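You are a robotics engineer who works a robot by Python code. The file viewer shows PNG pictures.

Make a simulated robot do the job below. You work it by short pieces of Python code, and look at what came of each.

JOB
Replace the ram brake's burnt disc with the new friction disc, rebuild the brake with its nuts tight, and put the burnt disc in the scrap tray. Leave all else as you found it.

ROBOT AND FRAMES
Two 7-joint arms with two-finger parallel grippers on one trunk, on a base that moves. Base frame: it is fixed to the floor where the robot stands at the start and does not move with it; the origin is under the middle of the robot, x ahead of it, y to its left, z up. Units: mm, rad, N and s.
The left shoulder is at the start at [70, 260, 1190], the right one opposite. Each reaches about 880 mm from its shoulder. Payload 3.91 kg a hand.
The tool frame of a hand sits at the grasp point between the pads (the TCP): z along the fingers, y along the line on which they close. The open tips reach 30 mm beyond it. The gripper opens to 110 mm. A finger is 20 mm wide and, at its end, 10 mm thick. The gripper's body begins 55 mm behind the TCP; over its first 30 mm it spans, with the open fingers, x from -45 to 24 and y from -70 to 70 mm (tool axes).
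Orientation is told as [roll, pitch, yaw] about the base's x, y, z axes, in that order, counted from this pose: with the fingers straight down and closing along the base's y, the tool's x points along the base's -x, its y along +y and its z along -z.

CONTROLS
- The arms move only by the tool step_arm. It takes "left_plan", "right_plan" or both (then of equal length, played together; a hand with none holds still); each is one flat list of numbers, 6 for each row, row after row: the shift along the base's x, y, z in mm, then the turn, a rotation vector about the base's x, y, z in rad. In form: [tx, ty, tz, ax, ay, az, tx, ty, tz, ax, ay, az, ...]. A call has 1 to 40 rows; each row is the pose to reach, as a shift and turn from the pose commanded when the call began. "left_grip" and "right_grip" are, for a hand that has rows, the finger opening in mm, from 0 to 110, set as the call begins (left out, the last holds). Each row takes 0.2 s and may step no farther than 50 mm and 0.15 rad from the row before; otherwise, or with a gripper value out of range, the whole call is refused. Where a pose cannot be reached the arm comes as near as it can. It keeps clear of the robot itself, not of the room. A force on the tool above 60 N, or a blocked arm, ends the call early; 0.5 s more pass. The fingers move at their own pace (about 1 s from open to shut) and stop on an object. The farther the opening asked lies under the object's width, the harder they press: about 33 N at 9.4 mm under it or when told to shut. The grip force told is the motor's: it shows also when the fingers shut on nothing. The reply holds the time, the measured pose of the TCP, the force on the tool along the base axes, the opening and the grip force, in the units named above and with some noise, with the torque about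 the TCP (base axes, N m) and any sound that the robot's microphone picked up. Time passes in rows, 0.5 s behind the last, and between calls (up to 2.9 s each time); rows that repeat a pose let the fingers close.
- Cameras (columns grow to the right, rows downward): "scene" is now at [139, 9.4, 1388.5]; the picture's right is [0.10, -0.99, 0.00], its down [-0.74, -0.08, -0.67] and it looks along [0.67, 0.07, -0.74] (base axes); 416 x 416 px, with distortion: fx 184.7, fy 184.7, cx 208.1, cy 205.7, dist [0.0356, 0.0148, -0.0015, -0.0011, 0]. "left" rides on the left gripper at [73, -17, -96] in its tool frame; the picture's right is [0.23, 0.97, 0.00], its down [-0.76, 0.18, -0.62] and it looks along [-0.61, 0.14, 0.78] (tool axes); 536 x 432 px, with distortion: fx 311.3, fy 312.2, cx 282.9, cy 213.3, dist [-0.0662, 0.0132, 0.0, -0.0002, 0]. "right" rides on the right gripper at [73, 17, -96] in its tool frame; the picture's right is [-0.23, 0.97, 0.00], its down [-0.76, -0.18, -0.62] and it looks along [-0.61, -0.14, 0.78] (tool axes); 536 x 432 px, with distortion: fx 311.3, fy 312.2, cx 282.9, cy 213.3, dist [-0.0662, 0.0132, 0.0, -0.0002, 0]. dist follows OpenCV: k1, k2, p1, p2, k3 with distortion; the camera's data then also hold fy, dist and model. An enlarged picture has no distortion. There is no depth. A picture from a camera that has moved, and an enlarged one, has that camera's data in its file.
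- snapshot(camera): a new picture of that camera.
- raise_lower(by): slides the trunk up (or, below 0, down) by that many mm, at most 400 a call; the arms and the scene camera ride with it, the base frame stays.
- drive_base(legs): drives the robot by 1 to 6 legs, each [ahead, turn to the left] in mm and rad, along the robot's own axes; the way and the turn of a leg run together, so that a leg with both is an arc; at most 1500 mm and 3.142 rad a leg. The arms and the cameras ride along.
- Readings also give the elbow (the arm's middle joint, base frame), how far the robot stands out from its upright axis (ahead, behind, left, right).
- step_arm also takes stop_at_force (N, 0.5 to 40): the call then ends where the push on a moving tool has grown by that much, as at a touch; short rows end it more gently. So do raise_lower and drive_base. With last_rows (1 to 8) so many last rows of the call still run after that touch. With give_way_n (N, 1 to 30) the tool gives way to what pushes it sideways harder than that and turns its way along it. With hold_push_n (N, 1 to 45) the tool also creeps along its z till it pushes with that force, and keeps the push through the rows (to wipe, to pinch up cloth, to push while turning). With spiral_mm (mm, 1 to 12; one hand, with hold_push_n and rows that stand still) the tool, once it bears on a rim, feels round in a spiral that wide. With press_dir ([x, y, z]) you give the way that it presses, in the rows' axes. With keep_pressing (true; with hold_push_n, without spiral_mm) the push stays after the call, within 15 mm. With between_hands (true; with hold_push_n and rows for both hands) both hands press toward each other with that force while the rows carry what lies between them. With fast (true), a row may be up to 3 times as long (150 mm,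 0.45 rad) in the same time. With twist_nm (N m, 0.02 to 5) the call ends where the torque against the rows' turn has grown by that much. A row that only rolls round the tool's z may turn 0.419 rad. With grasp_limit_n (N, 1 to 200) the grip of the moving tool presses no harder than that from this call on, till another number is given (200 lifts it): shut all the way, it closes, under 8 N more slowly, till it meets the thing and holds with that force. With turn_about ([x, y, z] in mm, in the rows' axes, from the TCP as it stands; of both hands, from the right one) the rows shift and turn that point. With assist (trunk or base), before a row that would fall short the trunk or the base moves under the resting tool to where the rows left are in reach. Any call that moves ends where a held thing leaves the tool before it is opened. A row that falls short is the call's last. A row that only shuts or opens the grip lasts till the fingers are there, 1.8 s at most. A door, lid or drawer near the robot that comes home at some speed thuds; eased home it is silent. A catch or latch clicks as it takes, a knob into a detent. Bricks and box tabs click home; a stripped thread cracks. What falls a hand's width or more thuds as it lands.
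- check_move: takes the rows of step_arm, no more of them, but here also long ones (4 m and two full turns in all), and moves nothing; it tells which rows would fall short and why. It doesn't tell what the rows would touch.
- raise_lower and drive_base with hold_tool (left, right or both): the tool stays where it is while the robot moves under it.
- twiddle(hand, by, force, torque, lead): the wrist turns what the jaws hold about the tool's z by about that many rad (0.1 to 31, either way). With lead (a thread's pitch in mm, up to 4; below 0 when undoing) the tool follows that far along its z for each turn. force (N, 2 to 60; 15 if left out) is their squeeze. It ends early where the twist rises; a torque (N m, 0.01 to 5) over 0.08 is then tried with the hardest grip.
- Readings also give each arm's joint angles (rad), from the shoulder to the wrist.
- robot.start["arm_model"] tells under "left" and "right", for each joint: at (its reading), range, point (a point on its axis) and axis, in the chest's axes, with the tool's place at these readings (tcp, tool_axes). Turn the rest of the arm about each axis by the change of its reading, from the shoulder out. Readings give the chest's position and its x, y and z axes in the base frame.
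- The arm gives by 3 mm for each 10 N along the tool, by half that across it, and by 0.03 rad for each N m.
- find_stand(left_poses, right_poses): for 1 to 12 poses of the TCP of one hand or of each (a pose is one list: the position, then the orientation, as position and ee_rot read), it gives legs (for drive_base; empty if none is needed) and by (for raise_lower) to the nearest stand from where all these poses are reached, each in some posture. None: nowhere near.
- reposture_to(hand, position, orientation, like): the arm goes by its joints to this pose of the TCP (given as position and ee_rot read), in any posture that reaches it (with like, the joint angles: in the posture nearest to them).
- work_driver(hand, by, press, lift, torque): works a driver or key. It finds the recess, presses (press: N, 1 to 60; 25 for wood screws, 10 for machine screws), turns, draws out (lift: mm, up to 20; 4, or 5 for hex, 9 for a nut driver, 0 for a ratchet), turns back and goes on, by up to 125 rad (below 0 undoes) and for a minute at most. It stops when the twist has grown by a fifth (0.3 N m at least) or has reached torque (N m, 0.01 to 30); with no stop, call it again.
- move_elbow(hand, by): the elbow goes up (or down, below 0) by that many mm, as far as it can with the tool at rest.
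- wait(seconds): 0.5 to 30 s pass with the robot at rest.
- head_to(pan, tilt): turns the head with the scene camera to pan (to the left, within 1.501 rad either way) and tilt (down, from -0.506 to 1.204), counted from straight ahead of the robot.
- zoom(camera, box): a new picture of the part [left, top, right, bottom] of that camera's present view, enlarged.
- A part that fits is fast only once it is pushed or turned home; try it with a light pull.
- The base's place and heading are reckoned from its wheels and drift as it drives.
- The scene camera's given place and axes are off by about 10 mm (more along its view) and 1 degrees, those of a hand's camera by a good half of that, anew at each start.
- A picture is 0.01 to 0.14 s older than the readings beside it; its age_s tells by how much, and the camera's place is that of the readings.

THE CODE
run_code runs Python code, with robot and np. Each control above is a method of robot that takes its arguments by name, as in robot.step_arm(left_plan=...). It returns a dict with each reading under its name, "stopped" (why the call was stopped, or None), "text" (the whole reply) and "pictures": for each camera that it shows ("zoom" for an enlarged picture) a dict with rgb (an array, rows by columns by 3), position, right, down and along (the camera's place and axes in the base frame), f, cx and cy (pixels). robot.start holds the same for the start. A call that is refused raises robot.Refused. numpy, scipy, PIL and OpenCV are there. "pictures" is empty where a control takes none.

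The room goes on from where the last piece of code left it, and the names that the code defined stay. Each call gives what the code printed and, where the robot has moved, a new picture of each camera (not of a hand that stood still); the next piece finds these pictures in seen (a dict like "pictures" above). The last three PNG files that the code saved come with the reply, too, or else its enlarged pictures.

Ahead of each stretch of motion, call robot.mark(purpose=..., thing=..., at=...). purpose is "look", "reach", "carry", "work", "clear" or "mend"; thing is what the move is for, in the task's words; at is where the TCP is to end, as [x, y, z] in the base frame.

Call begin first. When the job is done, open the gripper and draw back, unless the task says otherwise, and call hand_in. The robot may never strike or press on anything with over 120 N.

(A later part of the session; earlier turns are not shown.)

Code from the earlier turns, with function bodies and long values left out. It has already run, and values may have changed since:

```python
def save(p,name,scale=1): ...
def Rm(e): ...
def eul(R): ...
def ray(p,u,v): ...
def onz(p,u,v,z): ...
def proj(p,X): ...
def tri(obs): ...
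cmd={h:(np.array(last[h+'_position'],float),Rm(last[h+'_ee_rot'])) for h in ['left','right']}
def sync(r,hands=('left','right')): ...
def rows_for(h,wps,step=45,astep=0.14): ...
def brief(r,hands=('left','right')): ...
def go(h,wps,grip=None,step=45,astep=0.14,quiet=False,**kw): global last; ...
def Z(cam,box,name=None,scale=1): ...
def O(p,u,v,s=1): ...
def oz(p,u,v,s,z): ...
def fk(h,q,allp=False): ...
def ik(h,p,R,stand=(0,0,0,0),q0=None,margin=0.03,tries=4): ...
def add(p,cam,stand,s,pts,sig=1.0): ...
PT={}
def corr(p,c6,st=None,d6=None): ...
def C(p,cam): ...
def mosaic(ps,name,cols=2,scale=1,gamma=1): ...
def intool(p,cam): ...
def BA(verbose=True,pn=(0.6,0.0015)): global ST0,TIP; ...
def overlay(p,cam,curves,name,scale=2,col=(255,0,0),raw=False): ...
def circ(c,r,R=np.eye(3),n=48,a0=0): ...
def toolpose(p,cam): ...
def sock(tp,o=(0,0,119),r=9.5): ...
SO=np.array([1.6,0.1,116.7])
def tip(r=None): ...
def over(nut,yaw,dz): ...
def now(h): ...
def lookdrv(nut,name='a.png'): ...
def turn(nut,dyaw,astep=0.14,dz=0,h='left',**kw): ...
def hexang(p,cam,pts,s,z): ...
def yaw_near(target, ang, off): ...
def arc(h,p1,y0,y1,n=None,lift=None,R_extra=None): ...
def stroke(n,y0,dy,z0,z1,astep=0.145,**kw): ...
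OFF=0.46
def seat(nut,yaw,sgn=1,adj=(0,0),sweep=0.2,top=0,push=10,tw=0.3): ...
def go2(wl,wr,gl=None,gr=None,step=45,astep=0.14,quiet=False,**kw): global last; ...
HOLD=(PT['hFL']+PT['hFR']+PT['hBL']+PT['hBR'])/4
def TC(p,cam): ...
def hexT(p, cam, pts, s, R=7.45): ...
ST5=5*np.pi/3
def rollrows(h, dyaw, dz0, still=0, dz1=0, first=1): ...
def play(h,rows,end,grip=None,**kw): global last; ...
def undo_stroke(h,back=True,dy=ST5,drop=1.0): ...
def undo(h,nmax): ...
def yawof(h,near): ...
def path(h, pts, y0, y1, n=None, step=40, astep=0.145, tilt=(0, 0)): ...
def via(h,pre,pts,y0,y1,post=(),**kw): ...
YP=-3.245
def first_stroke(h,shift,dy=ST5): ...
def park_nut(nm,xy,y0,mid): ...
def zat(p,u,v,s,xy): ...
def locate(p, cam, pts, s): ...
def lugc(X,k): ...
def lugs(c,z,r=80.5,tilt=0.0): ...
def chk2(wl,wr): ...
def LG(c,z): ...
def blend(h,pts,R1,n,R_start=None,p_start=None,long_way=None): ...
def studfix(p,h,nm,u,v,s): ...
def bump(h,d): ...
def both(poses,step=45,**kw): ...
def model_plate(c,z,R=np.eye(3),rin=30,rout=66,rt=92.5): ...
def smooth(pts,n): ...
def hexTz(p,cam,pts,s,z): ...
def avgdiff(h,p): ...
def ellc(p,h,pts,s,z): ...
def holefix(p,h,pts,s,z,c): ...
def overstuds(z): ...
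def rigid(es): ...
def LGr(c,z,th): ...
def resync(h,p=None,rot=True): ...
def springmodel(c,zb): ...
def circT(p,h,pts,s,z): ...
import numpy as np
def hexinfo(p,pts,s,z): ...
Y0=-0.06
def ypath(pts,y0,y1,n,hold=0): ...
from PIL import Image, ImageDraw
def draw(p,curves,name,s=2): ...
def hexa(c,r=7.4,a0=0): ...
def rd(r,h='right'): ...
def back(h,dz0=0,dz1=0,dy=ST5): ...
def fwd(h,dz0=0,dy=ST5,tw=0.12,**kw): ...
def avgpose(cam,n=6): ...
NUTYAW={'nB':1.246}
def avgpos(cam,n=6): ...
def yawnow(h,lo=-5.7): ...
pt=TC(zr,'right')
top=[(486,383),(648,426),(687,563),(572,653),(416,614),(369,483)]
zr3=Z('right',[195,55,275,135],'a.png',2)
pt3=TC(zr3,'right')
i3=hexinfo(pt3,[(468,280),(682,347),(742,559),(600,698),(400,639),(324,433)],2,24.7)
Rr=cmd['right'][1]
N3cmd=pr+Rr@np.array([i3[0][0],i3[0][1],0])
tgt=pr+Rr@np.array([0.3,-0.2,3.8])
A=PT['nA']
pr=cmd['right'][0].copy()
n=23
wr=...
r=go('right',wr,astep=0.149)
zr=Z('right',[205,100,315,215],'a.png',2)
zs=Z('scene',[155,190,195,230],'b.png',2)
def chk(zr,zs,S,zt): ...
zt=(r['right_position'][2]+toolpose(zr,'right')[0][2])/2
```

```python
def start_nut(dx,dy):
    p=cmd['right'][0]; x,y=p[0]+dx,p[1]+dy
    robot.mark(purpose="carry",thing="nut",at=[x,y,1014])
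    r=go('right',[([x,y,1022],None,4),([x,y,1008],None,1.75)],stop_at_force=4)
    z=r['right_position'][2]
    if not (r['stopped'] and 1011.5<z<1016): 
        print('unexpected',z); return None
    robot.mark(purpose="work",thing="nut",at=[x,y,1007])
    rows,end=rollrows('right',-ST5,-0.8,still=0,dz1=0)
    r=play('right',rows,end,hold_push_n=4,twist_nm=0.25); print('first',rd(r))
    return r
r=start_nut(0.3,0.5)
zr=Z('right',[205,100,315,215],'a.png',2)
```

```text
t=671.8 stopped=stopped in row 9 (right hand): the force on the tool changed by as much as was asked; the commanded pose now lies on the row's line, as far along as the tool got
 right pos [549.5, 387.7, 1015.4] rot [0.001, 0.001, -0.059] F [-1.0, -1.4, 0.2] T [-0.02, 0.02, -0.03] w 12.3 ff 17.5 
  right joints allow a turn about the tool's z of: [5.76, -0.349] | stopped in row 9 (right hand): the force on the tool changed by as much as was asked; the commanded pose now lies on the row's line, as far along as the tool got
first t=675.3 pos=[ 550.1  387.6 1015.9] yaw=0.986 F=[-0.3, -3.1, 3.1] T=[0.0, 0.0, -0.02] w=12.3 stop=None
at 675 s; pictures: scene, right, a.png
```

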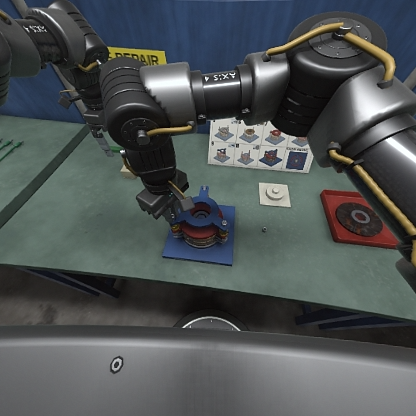

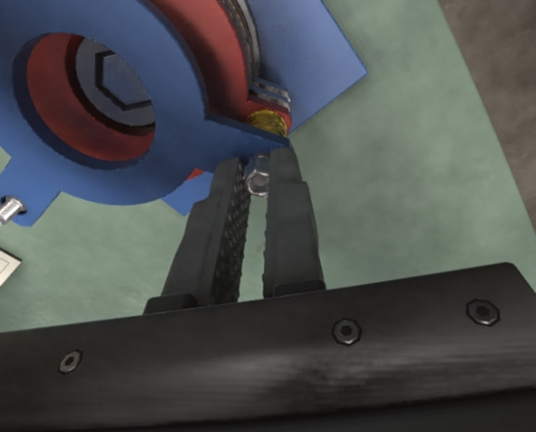

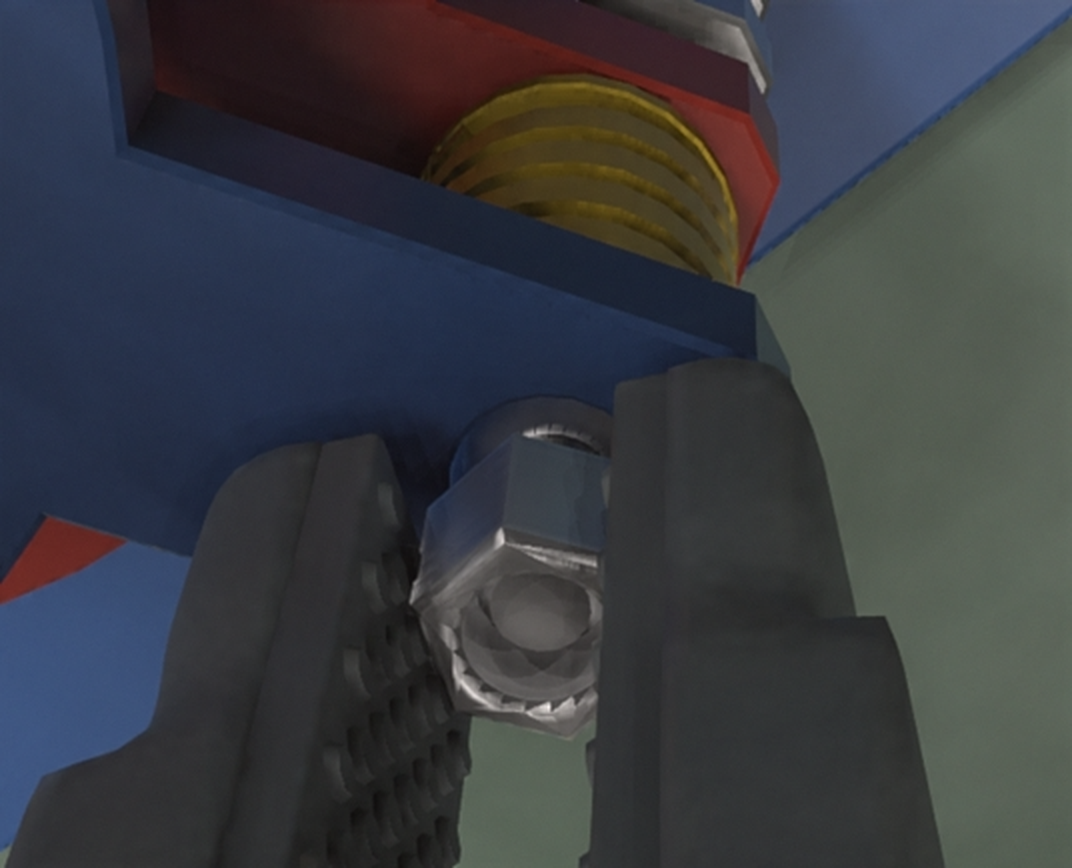

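```python
def rundown(drops=(0,-1.1,-1.1,-1.1,-0.6,0)):
    for k,d in enumerate(drops):
        r=back('right',dz1=d); print('back',rd(r))
        if r['stopped']: return r
        r=fwd('right',grasp_limit_n=25); print('fwd ',rd(r))
        if r['stopped'] or np.abs(r['right_force']).max()>12: break
    return r
r=rundown()
zr=Z('right',[205,100,315,215],'a.png',2)
zs=Z('scene',[155,190,195,230],'b.png',2)
```

```text
back t=679.5 pos=[ 551.2  389.2 1013.9] yaw=-0.053 F=[0.6, -0.3, -0.3] T=[0.01, 0.0, -0.02] w=22.5 stop=None
fwd  t=683.4 pos=[ 550.3  388.5 1012.6] yaw=0.985 F=[-0.7, -2.0, 0.2] T=[0.01, -0.03, -0.03] w=12.4 stop=None
back t=687.1 pos=[ 549.7  389.  1012.6] yaw=-0.060 F=[0.4, 0.1, 0.6] T=[0.0, -0.01, 0.04] w=22.4 stop=None
fwd  t=690.9 pos=[ 549.7  388.8 1011.1] yaw=0.988 F=[2.6, -0.1, 0.3] T=[0.03, -0.06, -0.01] w=12.1 stop=None
back t=694.5 pos=[ 550.3  388.2 1011. ] yaw=-0.056 F=[-0.8, 0.1, -0.6] T=[0.02, -0.02, -0.02] w=22.1 stop=None
fwd  t=698.5 pos=[ 549.6  388.4 1010.4] yaw=0.988 F=[-1.0, -3.4, -0.5] T=[-0.02, -0.02, 0.02] w=12.3 stop=None
back t=702.2 pos=[ 551.3  389.  1010.1] yaw=-0.060 F=[0.3, -0.3, -0.1] T=[-0.04, -0.04, 0.02] w=22.4 stop=None
fwd  t=706.1 pos=[ 551.8  388.9 1009.4] yaw=0.984 F=[-3.5, -1.8, -0.3] T=[-0.04, 0.01, 0.0] w=12.3 stop=None
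back t=709.6 pos=[ 551.8  389.1 1009.4] yaw=-0.057 F=[-0.1, 0.1, 0.3] T=[-0.02, -0.01, 0.04] w=22.3 stop=None
fwd  t=713.5 pos=[ 550.9  390.3 1008.8] yaw=1.242 F=[1.0, 1.4, 1.8] T=[0.01, -0.03, 0.13] w=12.7 stop=stopped in row 14 (right hand): the torque grew by the amount asked; the commanded pose is now the measured one
at 714 s; pictures: scene, right, a.png, b.png
```

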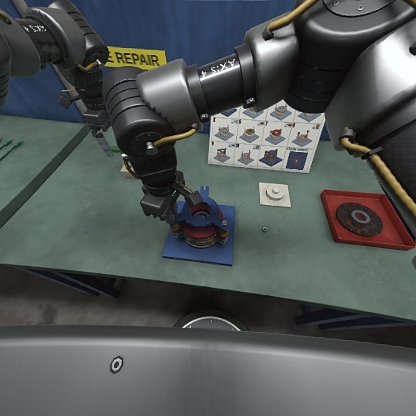

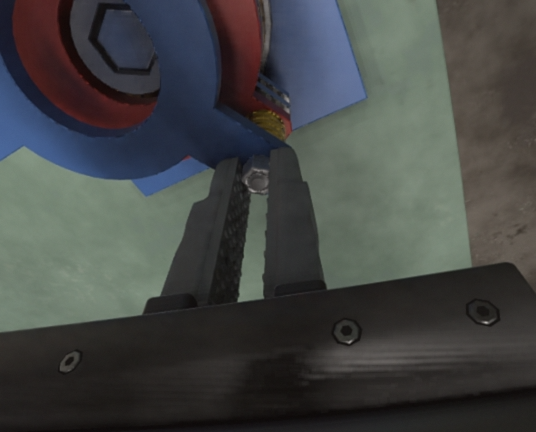

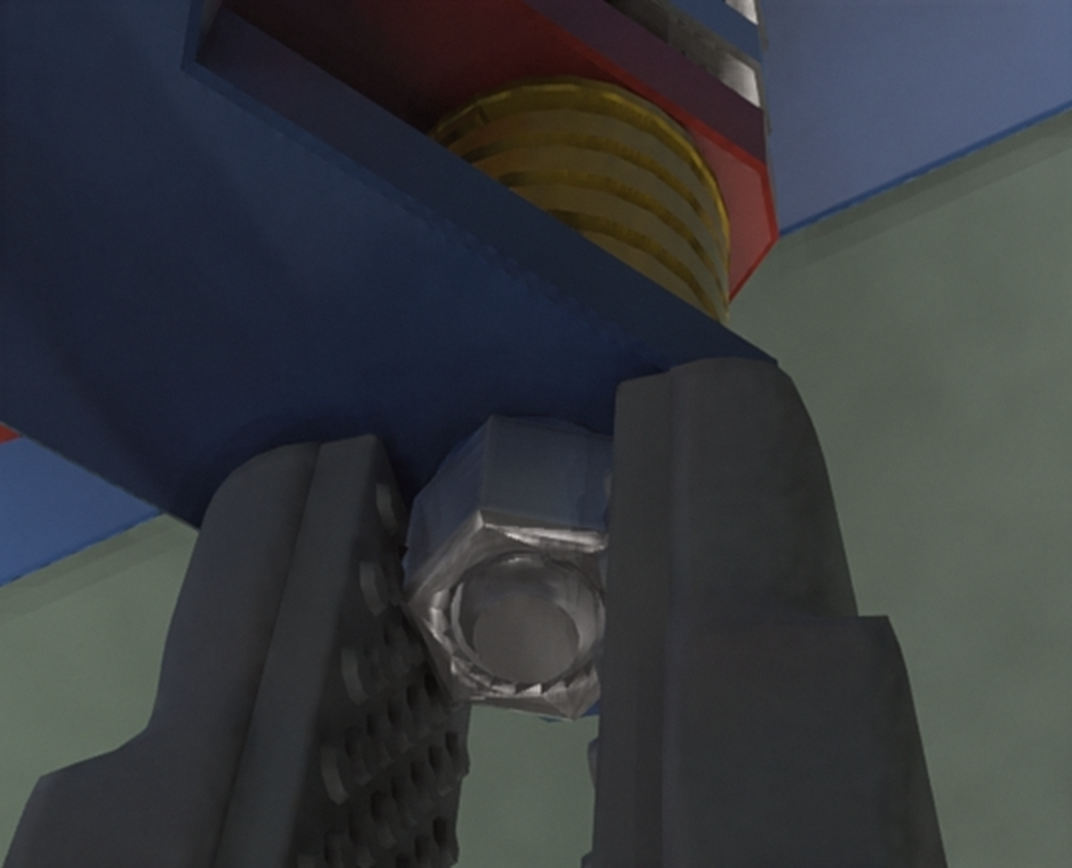

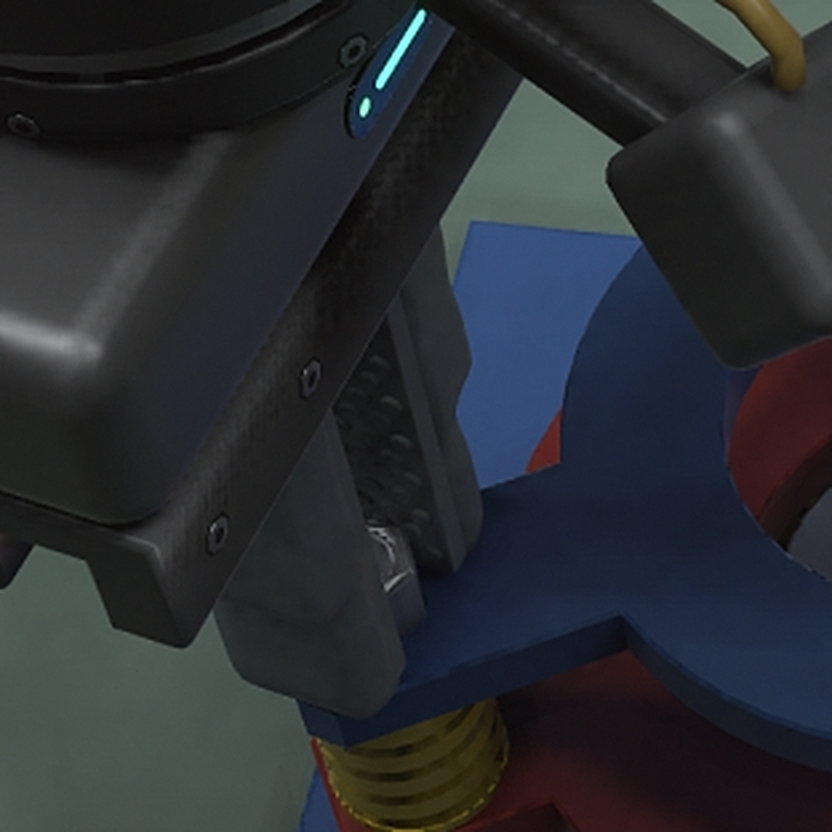

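```python
NUTYAW['nA']=1.242
resync('right')
pr=cmd['right'][0].copy(); y0=yawnow('right'); print(pr,y0)
N3=np.array([590.0,108.2])
robot.mark(purpose="clear",thing="nut",at=list(pr+[0,0,25]))
r=robot.step_arm(right_plan=[0]*6,right_grip=26)
robot.mark(purpose="reach",thing="nut",at=[N3[0],N3[1],882.5])
n=17
wr=ypath([pr,pr+[0,0,14],pr+[1,-8,28],[562,300,1042],[576,200,1034],[587,128,978],[N3[0],N3[1],925],[N3[0],N3[1],897]],y0,YP,n,hold=0)
wr=[(p,Rm([0,0,y0+(YP-y0)*min(1,(i+1)/14)])) for i,(p,_) in enumerate(wr)]
wr+=[(np.array([N3[0],N3[1],889]),Rm([0,0,YP])),(np.array([N3[0],N3[1],884.5]),Rm([0,0,YP]))]
print(np.round([w[0] for w in wr]))
r=go('right',wr,astep=0.149)
zr=Z('right',[205,125,315,215],'a.png',2)
zs=Z('scene',[160,185,240,265],'b.png',2)
```

```text
[ 551.01  390.1  1008.42] -5.041530065738842
[[ 551.  390. 1019.]
 [ 552.  385. 1034.]
 [ 553.  371. 1038.]
 [ 556.  349. 1041.]
 [ 559.  321. 1042.]
 [ 563.  292. 1042.]
 [ 567.  262. 1041.]
 [ 571.  232. 1038.]
 [ 576.  203. 1035.]
 [ 580.  176. 1025.]
 [ 583.  151. 1006.]
 [ 586.  132.  985.]
 [ 588.  120.  964.]
 [ 590.  111.  942.]
 [ 590.  108.  923.]
 [ 590.  108.  908.]
 [ 590.  108.  897.]
 [ 590.  108.  889.]
 [ 590.  108.  884.]]
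t=718.2 stopped=None
 right pos [591.3, 106.9, 883.8] rot [0.0, 0.0, 3.035] F [-0.3, 0.0, -0.7] T [-0.02, 0.0, -0.01] w 25.7 ff 0.1 
  right joints allow a turn about the tool's z of: [2.793, -3.142]
at 718 s; pictures: scene, right, a.png, b.png
```

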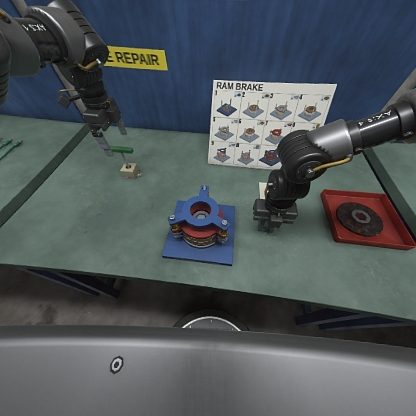

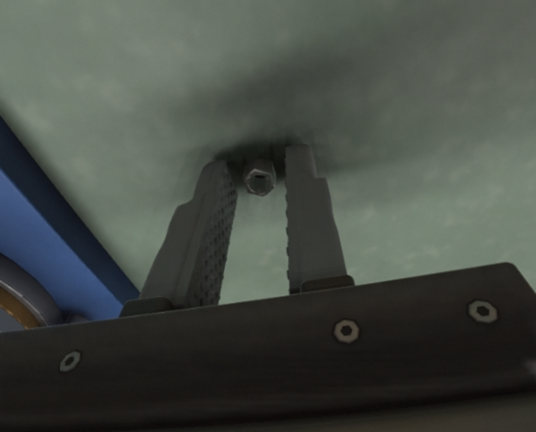

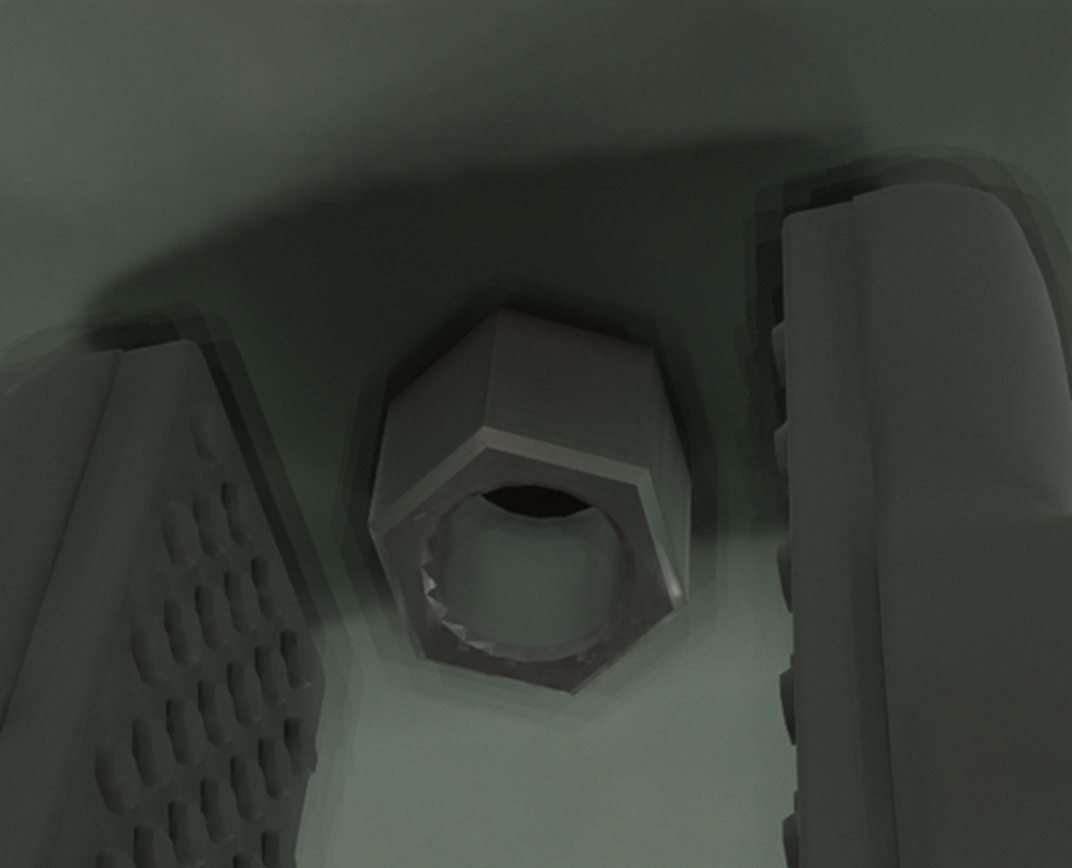

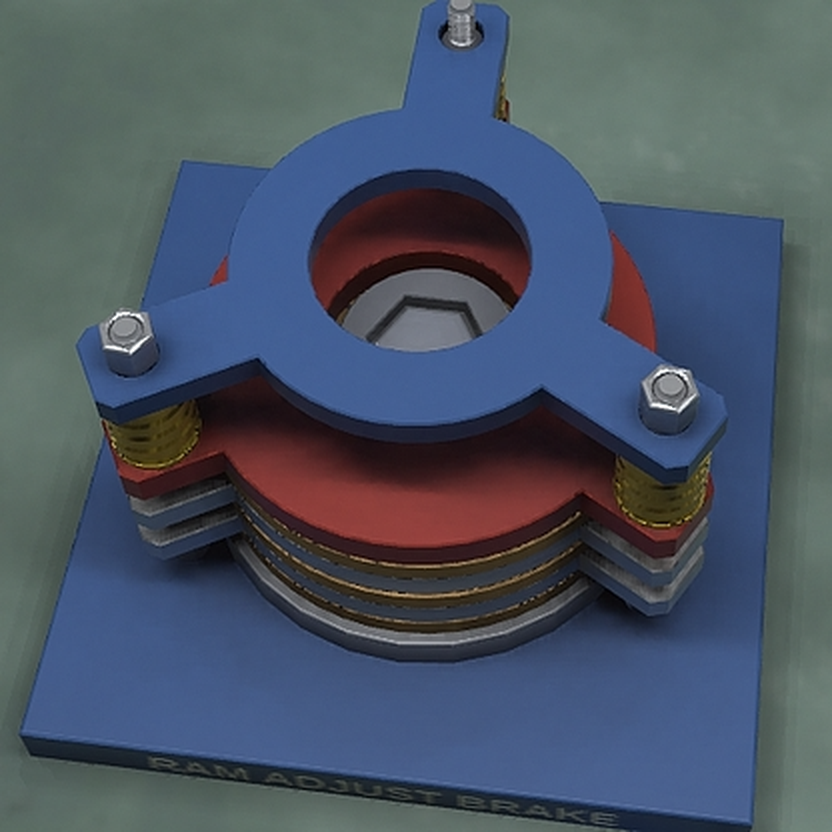

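```python
pt=TC(zr,'right')
top=[(486,426),(648,467),(686,605),(573,694),(415,656),(368,524)]
for z in (21,22,23,24):
    print(z,hexinfo(pt,top,2,z))
i=hexinfo(pt,top,2,22.7)
Rr=cmd['right'][1]; pr=cmd['right'][0].copy()
tgt=pr+Rr@np.array([i[0][0],i[0][1],1.9]); print(tgt-pr)
r=go('right',[(tgt,None)])
r=robot.step_arm(right_plan=[0]*6,right_grip=0,grasp_limit_n=22); print(rd(r))
Cc=PT['nC']
pr=cmd['right'][0].copy()
robot.mark(purpose="carry",thing="nut",at=[Cc[0],Cc[1],1030])
n=23
wr=ypath([pr,pr+[0,0,30],[598,128,975],[625,205,1036],[653,282,1043],[Cc[0]-0.5,Cc[1]-1.5,1039],[Cc[0]-0.3,Cc[1]+0.5,1030]],YP,Y0,n+1,hold=1)
assert 11.5<r['right_grip_width']<13.2
r=go('right',wr,astep=0.149)
zr=Z('right',[205,100,315,215],'a.png',2)
zs=Z('scene',[185,160,225,200],'b.png',2)
zt=(r['right_position'][2]+toolpose(zr,'right')[0][2])/2; print(zt,toolpose(zr,'right')[0])
chk(zr,zs,Cc,zt)
```

```text
21 (array([ 0.4, -0. , 21. ]), np.float64(-0.004), array([7.2, 7.3, 7.2, 7.2, 7.3, 7.3]))
22 (array([-0.3, -0.3, 22. ]), np.float64(-0.004), array([7.3, 7.4, 7.3, 7.3, 7.4, 7.3]))
23 (array([-0.9, -0.5, 23. ]), np.float64(-0.004), array([7.3, 7.4, 7.4, 7.4, 7.4, 7.4]))
24 (array([-1.5, -0.7, 24. ]), np.float64(-0.004), array([7.4, 7.5, 7.4, 7.4, 7.5, 7.5]))
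[-0.65  0.47 -1.9 ]
t=718.7 stopped=None
 right pos [590.2, 107.5, 882.8] rot [0.0, 0.0, 3.035] F [0.1, 0.1, -0.1] T [-0.02, -0.03, 0.04] w 25.7 ff 0.1 
  right joints allow a turn about the tool's z of: [2.793, -3.142]
t=720.0 pos=[589.6 108.  883.4] yaw=3.035 F=[0.0, 0.4, 0.8] T=[-0.05, -0.02, -0.04] w=12.6 stop=None
t=725.3 stopped=None
 right pos [661.7, 307.8, 1029.2] rot [0.001, -0.002, -0.057] F [0.0, 0.3, 0.3] T [0.02, -0.03, 0.03] w 12.6 ff 18.2 
  right joints allow a turn about the tool's z of: [6.109, -0.175]
1029.0304639483036 [ 661.87  307.39 1028.86]
at 725 s; pictures: scene, right, a.png, b.png
```

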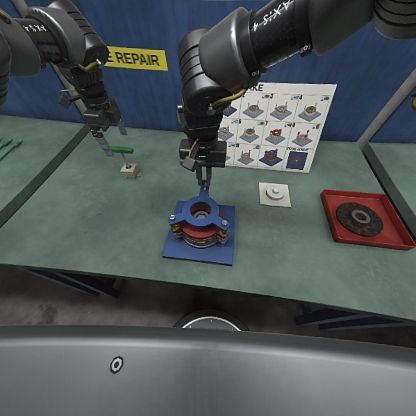

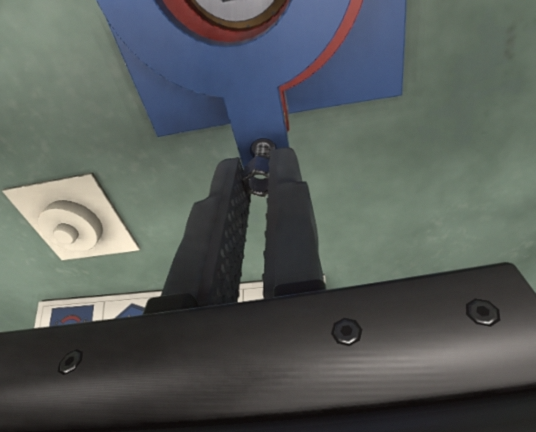

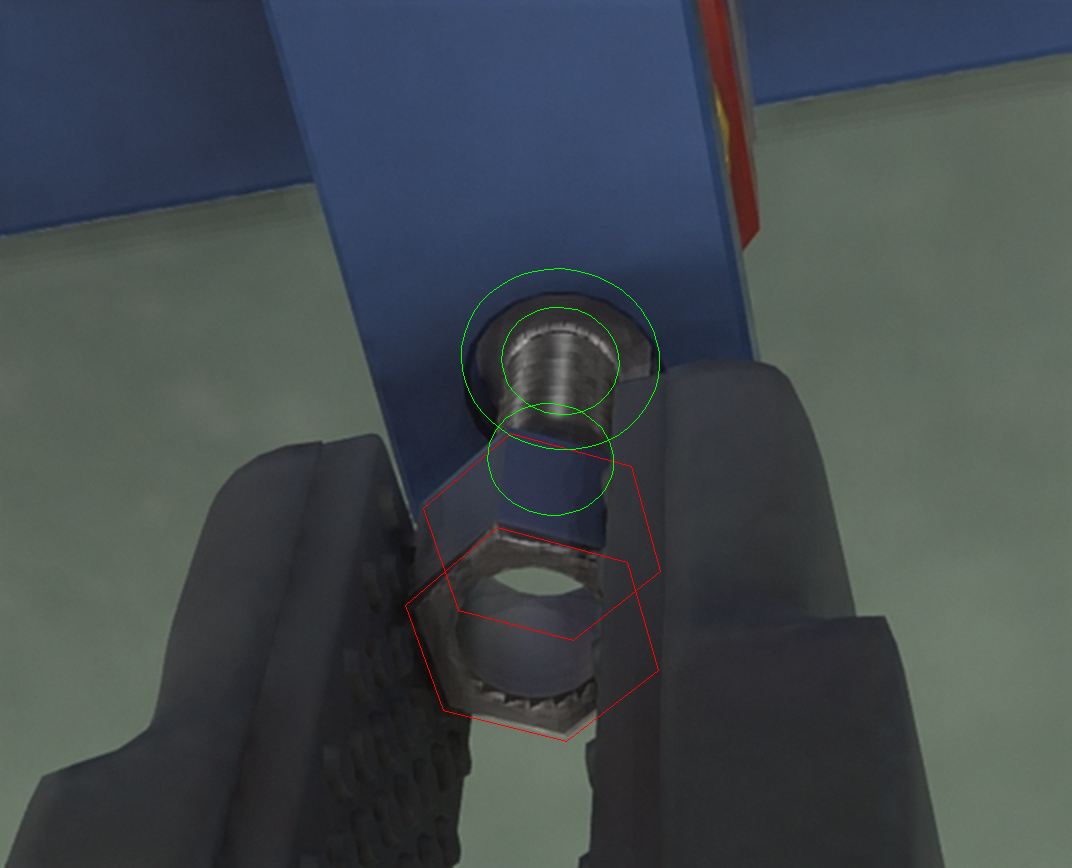

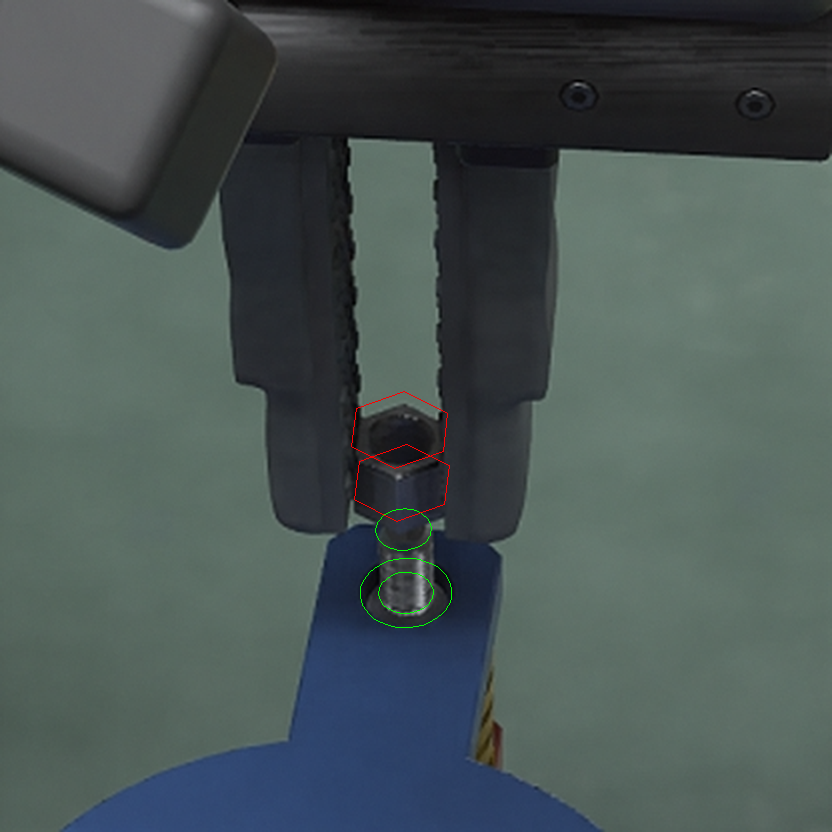

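```python
r=start_nut(1.0,-0.1)
zr=Z('right',[205,100,315,215],'a.png',2)
zs=Z('scene',[185,160,225,200],'b.png',2)
```

```text
t=727.5 stopped=stopped in row 9 (right hand): the force on the tool changed by as much as was asked; the commanded pose now lies on the row's line, as far along as the tool got
 right pos [662.3, 306.0, 1015.0] rot [0.0, -0.002, -0.06] F [-0.1, 0.4, 0.5] T [-0.02, -0.02, -0.02] w 12.6 ff 18.2 
  right joints allow a turn about the tool's z of: [6.109, -0.175] | stopped in row 9 (right hand): the force on the tool changed by as much as was asked; the commanded pose now lies on the row's line, as far along as the tool got
first t=731.1 pos=[ 661.7  306.  1013.1] yaw=0.979 F=[0.0, -0.3, 2.4] T=[0.02, 0.04, 0.0] w=12.6 stop=None
at 731 s; pictures: scene, right, a.png, b.png
```

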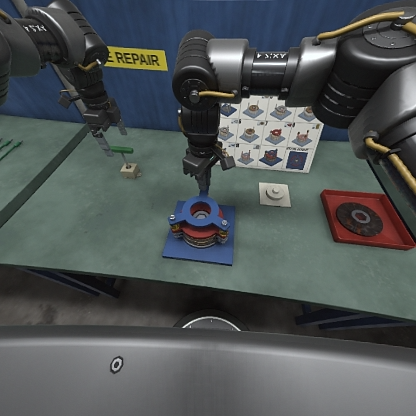

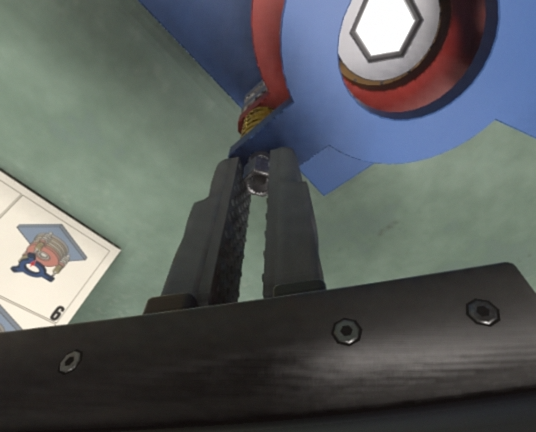

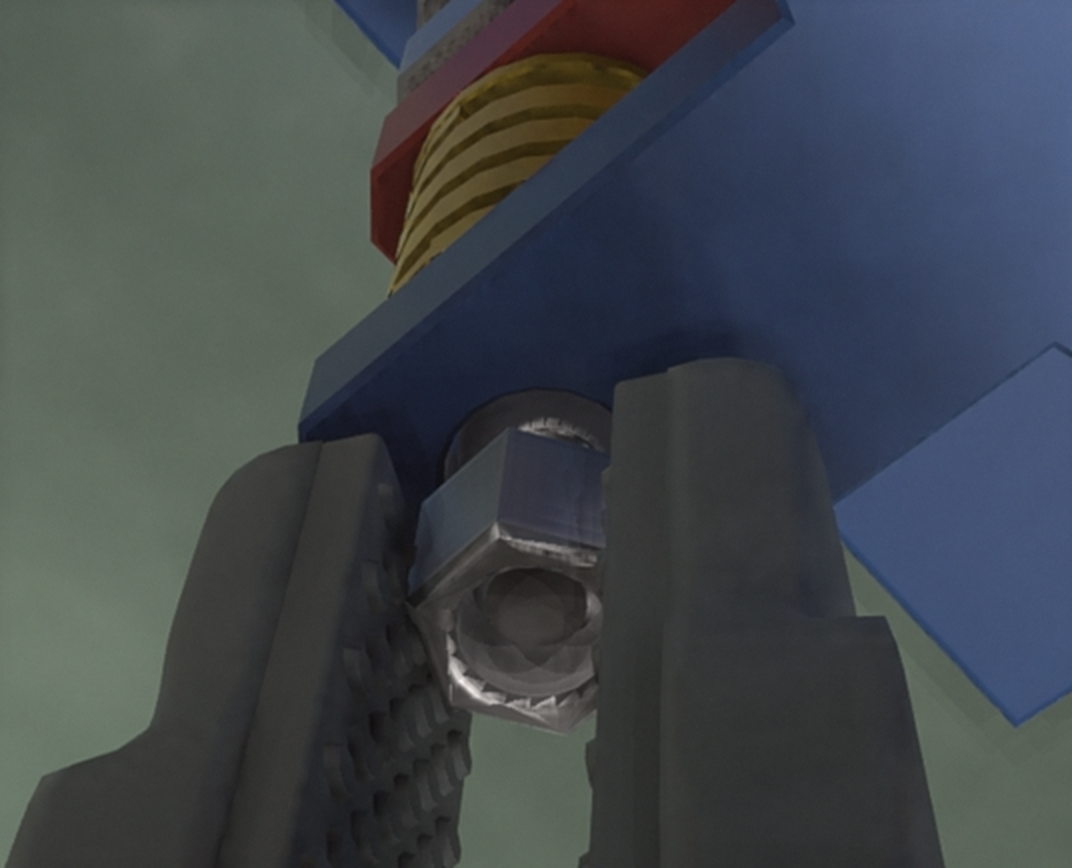

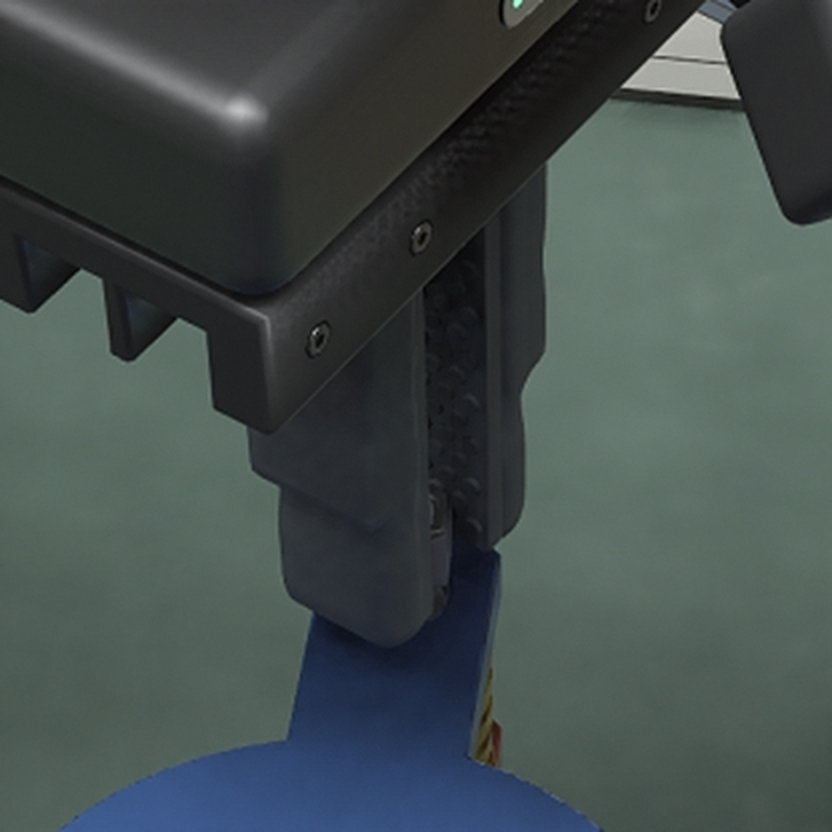

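```python
r=rundown()
zr=Z('right',[205,100,315,215],'a.png',2)
zl=Z('left',[200,0,380,240],'b.png',2)
```

```text
back t=734.8 pos=[ 663.2  307.  1013.1] yaw=-0.055 F=[-0.1, -0.2, -0.3] T=[0.0, -0.04, -0.03] w=22.3 stop=None
fwd  t=738.7 pos=[ 662.3  307.7 1011.6] yaw=0.986 F=[1.8, 0.1, 0.1] T=[0.0, 0.01, 0.02] w=12.4 stop=None
back t=742.7 pos=[ 662.5  306.7 1010.4] yaw=-0.062 F=[-0.7, 0.0, -0.7] T=[-0.01, -0.02, -0.01] w=22.4 stop=None
fwd  t=747.1 pos=[ 663.4  308.1 1010.2] yaw=0.990 F=[-1.8, -1.2, 0.2] T=[0.0, 0.03, -0.02] w=12.5 stop=None
back t=750.8 pos=[ 663.   307.8 1011.8] yaw=-0.062 F=[-0.4, -1.0, -0.1] T=[0.05, -0.01, 0.02] w=22.3 stop=None
fwd  t=754.7 pos=[ 663.   307.1 1009.7] yaw=0.984 F=[-2.1, -0.4, -1.1] T=[0.0, 0.03, 0.01] w=12.2 stop=None
back t=759.0 pos=[ 663.3  306.9 1008.6] yaw=-0.062 F=[0.6, 0.5, 0.2] T=[0.01, 0.01, -0.01] w=22.4 stop=None
fwd  t=762.9 pos=[ 663.2  306.7 1007.9] yaw=0.986 F=[-2.1, -0.1, 0.4] T=[0.0, 0.0, 0.04] w=12.0 stop=None
back t=766.8 pos=[ 663.   306.2 1009.6] yaw=-0.059 F=[0.2, 0.0, -0.4] T=[0.01, -0.02, -0.02] w=22.3 stop=None
fwd  t=770.7 pos=[ 663.5  308.2 1008.4] yaw=1.244 F=[-0.1, 0.6, 1.2] T=[-0.01, 0.03, 0.13] w=12.6 stop=stopped in row 14 (right hand): the torque grew by the amount asked; the commanded pose is now the measured one
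at 771 s; pictures: scene, right, a.png, b.png
```

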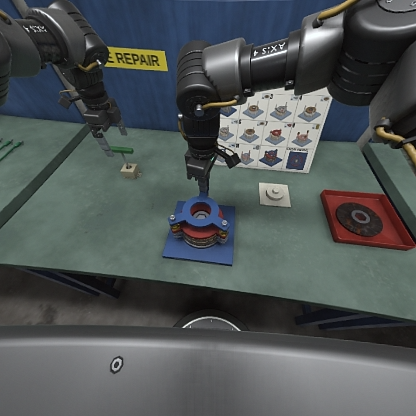

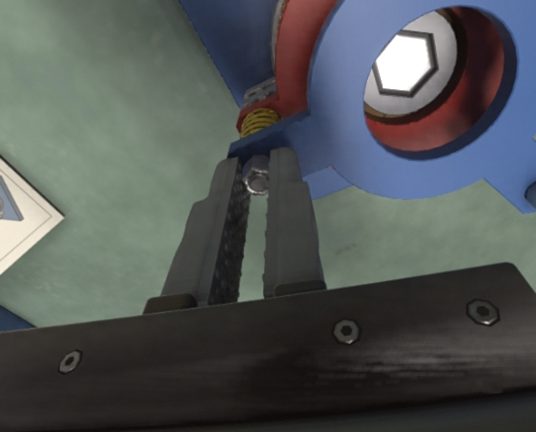

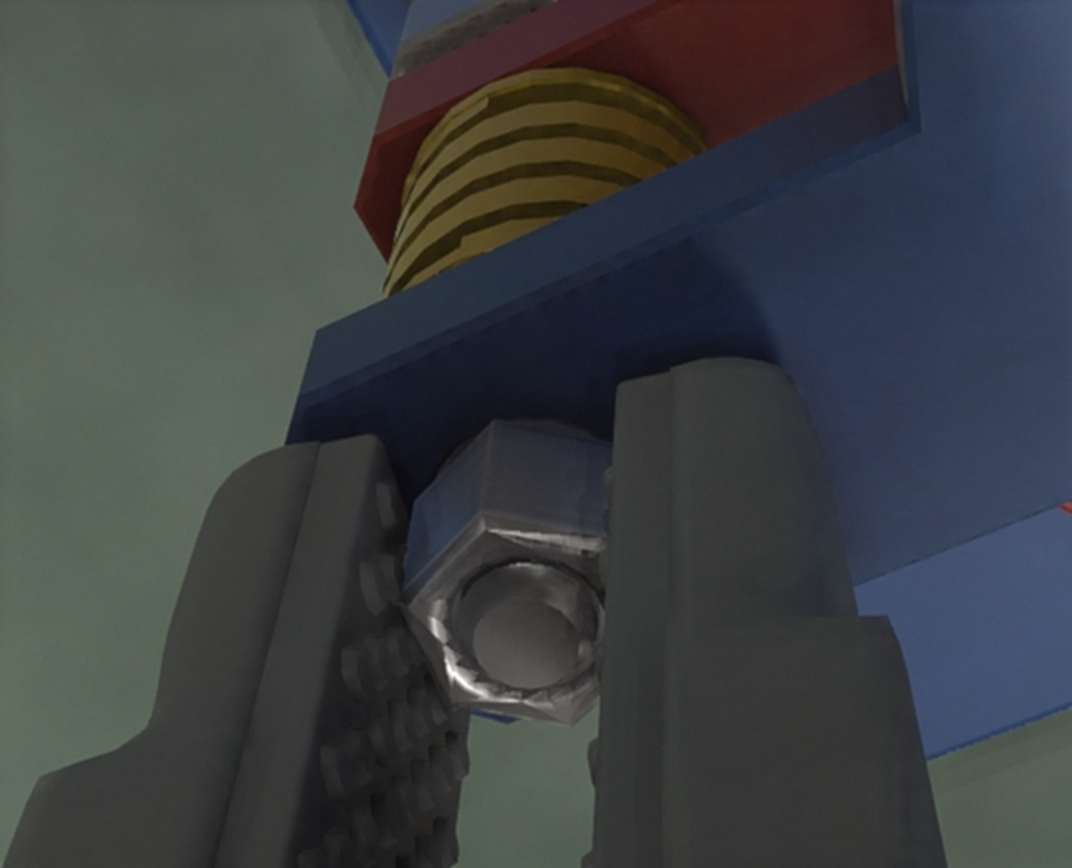

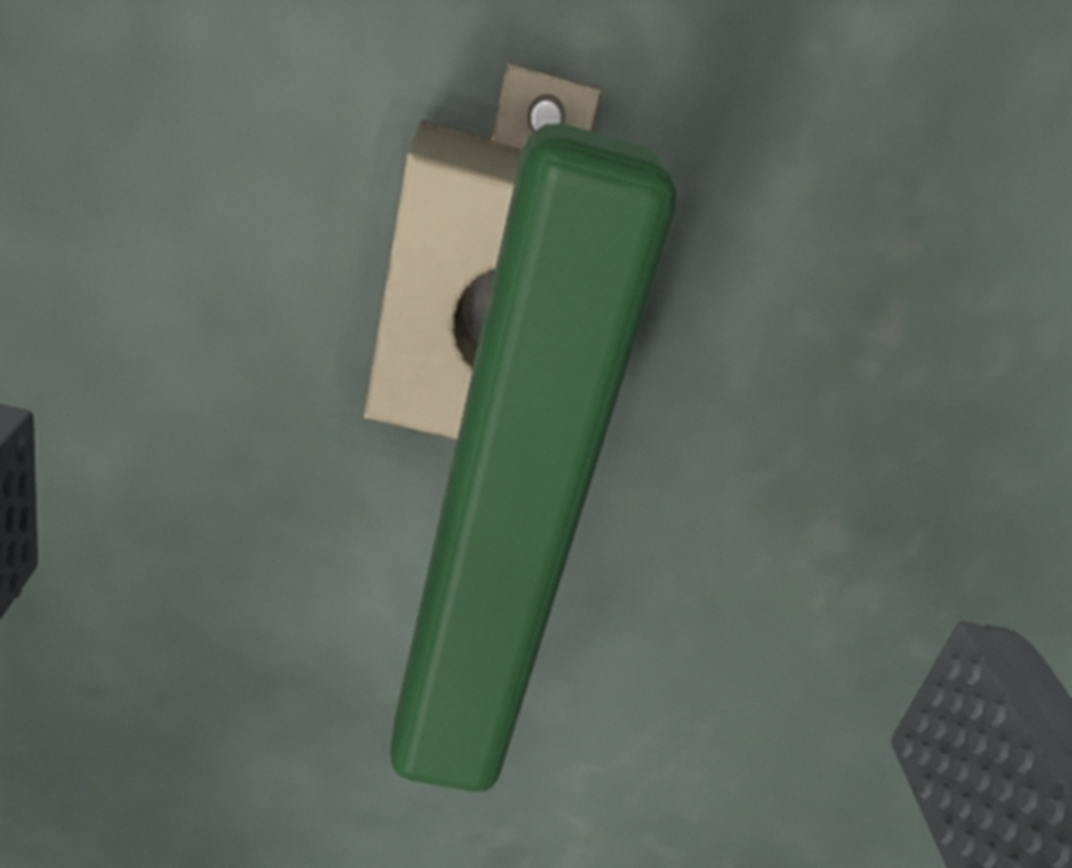

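```python
NUTYAW['nC']=1.244
pl_=C(zl,'left'); tp=toolpose(zl,'left'); print(tp[0],cmd['left'][0],r['left_position'])
# silhouette corners of handle (top rim, about 2 mm under the top face)
for z in (977,979):
    P=np.array([oz(pl_,u,v,2,z) for u,v in [(530,150),(680,183),(497,793),(389,775)]])
    d=(P[0]+P[1]-P[2]-P[3])/2
    print(z,np.round(P,1).tolist(),np.round(P.mean(0),1),np.linalg.norm(d),np.arctan2(d[1],d[0]))
print(SO, OFF, HOLD)
import dis
print(over(PT['nA'],-1.0,8) if False else '')
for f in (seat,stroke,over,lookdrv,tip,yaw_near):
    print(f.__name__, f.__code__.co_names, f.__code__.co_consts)
```

```text
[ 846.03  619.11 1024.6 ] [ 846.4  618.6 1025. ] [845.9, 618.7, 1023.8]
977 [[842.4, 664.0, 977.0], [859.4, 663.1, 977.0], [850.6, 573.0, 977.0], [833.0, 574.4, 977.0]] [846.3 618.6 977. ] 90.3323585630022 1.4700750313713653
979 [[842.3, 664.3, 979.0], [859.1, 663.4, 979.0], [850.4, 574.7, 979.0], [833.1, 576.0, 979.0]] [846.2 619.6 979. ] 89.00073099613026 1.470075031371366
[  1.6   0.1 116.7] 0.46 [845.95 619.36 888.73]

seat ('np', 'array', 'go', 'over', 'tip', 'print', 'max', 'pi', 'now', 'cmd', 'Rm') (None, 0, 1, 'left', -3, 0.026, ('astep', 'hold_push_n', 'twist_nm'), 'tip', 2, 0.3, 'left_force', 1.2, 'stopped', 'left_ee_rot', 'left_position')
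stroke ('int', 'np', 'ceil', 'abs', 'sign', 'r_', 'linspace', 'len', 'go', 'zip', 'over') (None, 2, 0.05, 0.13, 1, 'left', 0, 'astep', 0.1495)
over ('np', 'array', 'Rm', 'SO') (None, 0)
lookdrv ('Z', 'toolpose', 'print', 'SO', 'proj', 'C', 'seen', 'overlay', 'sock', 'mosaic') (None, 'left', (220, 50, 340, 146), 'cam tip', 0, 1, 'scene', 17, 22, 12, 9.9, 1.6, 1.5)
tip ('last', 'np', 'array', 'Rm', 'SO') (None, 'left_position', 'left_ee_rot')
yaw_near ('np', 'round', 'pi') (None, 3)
at 771 s; pictures: none, as the robot has not moved
```

```python
resync('right')
pr=cmd['right'][0].copy(); pl=cmd['left'][0].copy()
robot.mark(purpose="clear",thing="nut",at=[520,20,1080])
r=robot.step_arm(right_plan=[0]*6,right_grip=30)
robot.mark(purpose="reach",thing="nut driver",at=[846.4,619.6,972.5])
n=11
PR=smooth([pr,pr+[0,0,16],pr+[-3,-10,36],[620,200,1075],[545,60,1082],[520,20,1080]],n)
zl_=[1024,1021,1016,1009,1001,993,986,980,976,973.5,972.5]
r=go2([(np.array([846.4,618.6+min(1,(i+1)/5),z]),None) for i,z in enumerate(zl_)],[(np.array(p),None) for p in PR],gl=40,step=49)
r=robot.step_arm(left_plan=[0]*6,left_grip=0,grasp_limit_n=200); print(rd(r,'left'))
zs=Z('scene',[160,180,240,260],'a.png',2)
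```

```text
t=773.9 stopped=None
 left pos [846.7, 620.4, 972.4] rot [0.0, 0.002, -1.674] F [1.2, 0.3, 2.0] T [-0.01, 0.02, 0.05] w 40.1 ff 0.0
 right pos [519.7, 19.3, 1081.5] rot [-0.002, 0.001, 1.247] F [0.3, 0.1, 0.2] T [-0.01, 0.03, -0.01] w 29.8 ff 0.0 
  left joints allow a turn about the tool's z of: [3.665, -2.793] | right joints allow a turn about the tool's z of: [0.873, -5.061]
t=774.5 pos=[846.7 618.1 971.8] yaw=-1.674 F=[0.2, 0.4, 1.5] T=[0.0, 0.03, -0.05] w=17.5 stop=None
at 775 s; pictures: scene, right, left, a.png
```

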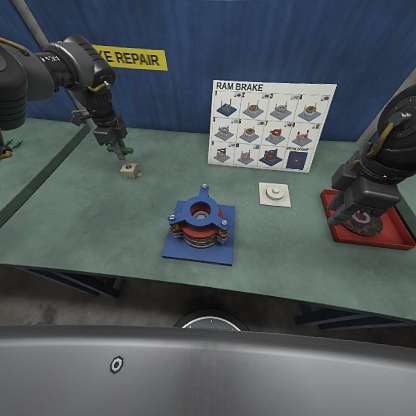

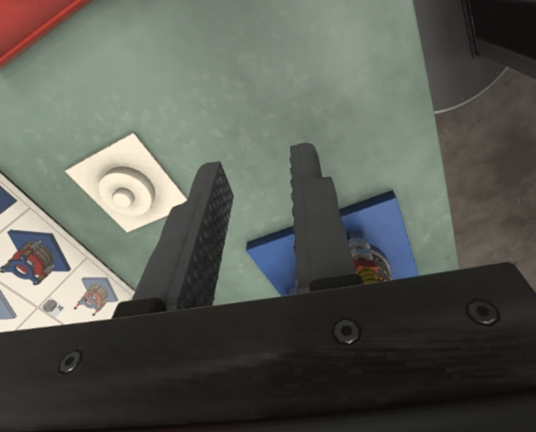

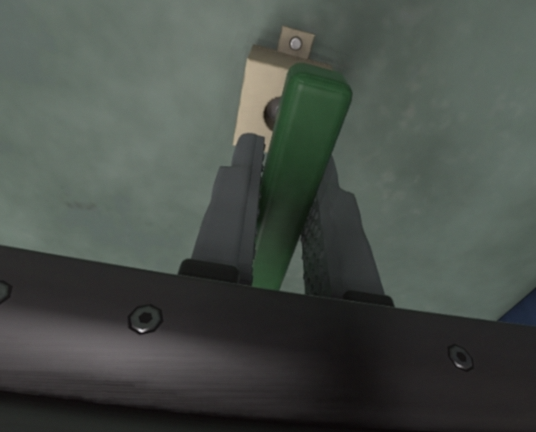

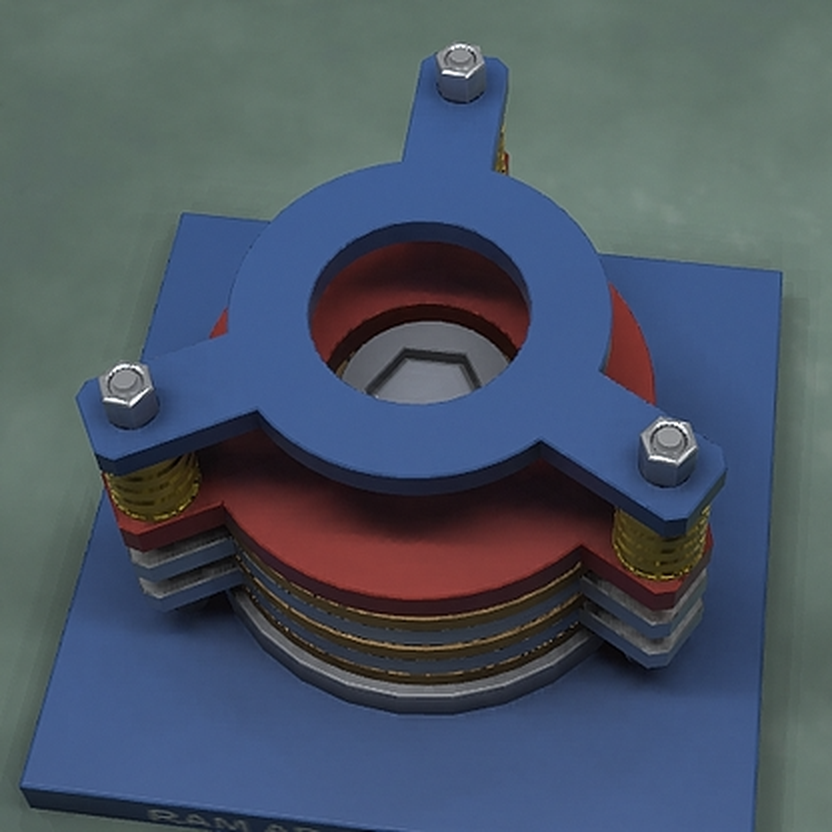

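```python
ps=C(zs,'scene')
ZN={}
ims=[]
for k in ('nA','nB','nC'):
    uv=np.array(proj(C(seen['scene'],'scene'),PT[k]-[0,0,3])).ravel()
    b=[int(round(uv[0]))-6,int(round(uv[1]))-6,int(round(uv[0]))+6,int(round(uv[1]))+6]
    ZN[k]=Z('scene',b)
    p=C(ZN[k],'scene')
    draw(p,[(hexa([PT[k][0],PT[k][1],985.0],r=7.5,a0=0.26),(255,0,0))],k+'.png',s=1)
    ims.append(np.array(Image.open(k+'.png').convert('RGB')))
Image.fromarray(np.concatenate(ims,1)).save('a.png')
import os
for k in ('nA','nB','nC'): os.remove(k+'.png')
prc=C(zr,'right'); tpz=toolpose(zr,'right')[0]
P=np.array([oz(TC(zr,'right'),u,v,2,22.5) for u,v in [(484,518),(400,603),(455,703),(573,725)]])
c=(P[0]+P[3])/2; print(P,c, np.arctan2((P-c)[:,1],(P-c)[:,0]))
```

```text
[[ 7.21 -0.97 22.5 ]
 [ 2.91 -7.16 22.5 ]
 [-4.43 -6.06 22.5 ]
 [-7.49  0.31 22.5 ]] [-0.14 -0.33 22.5 ] [-0.09 -1.15 -2.21  3.06]
at 775 s; pictures: a.png
```

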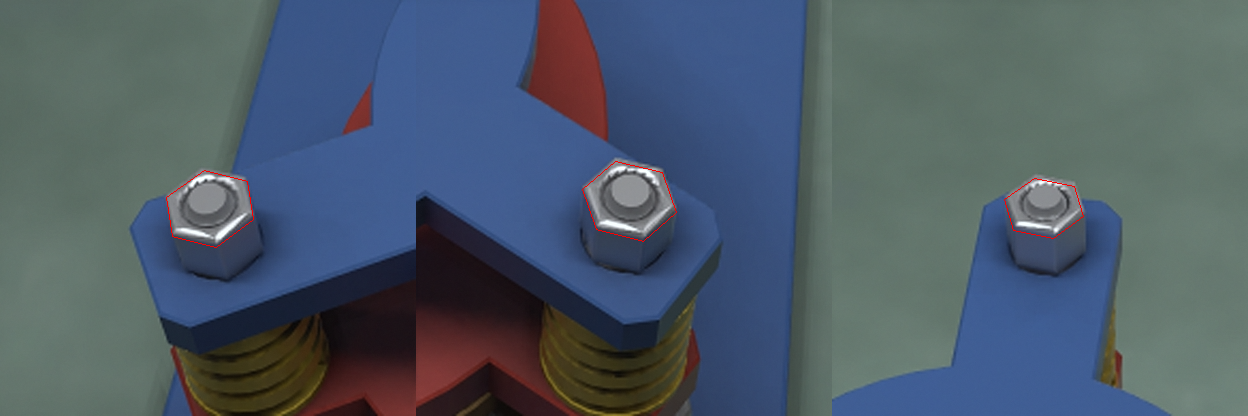

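```python
z1=Z('scene',[205,76,275,146],'a.png',2)
z2=Z('scene',[258,78,330,150],'b.png',2)
z3=Z('scene',[245,112,315,182],'c.png',2)
```

```text
at 775 s; pictures: a.png, b.png, c.png
```

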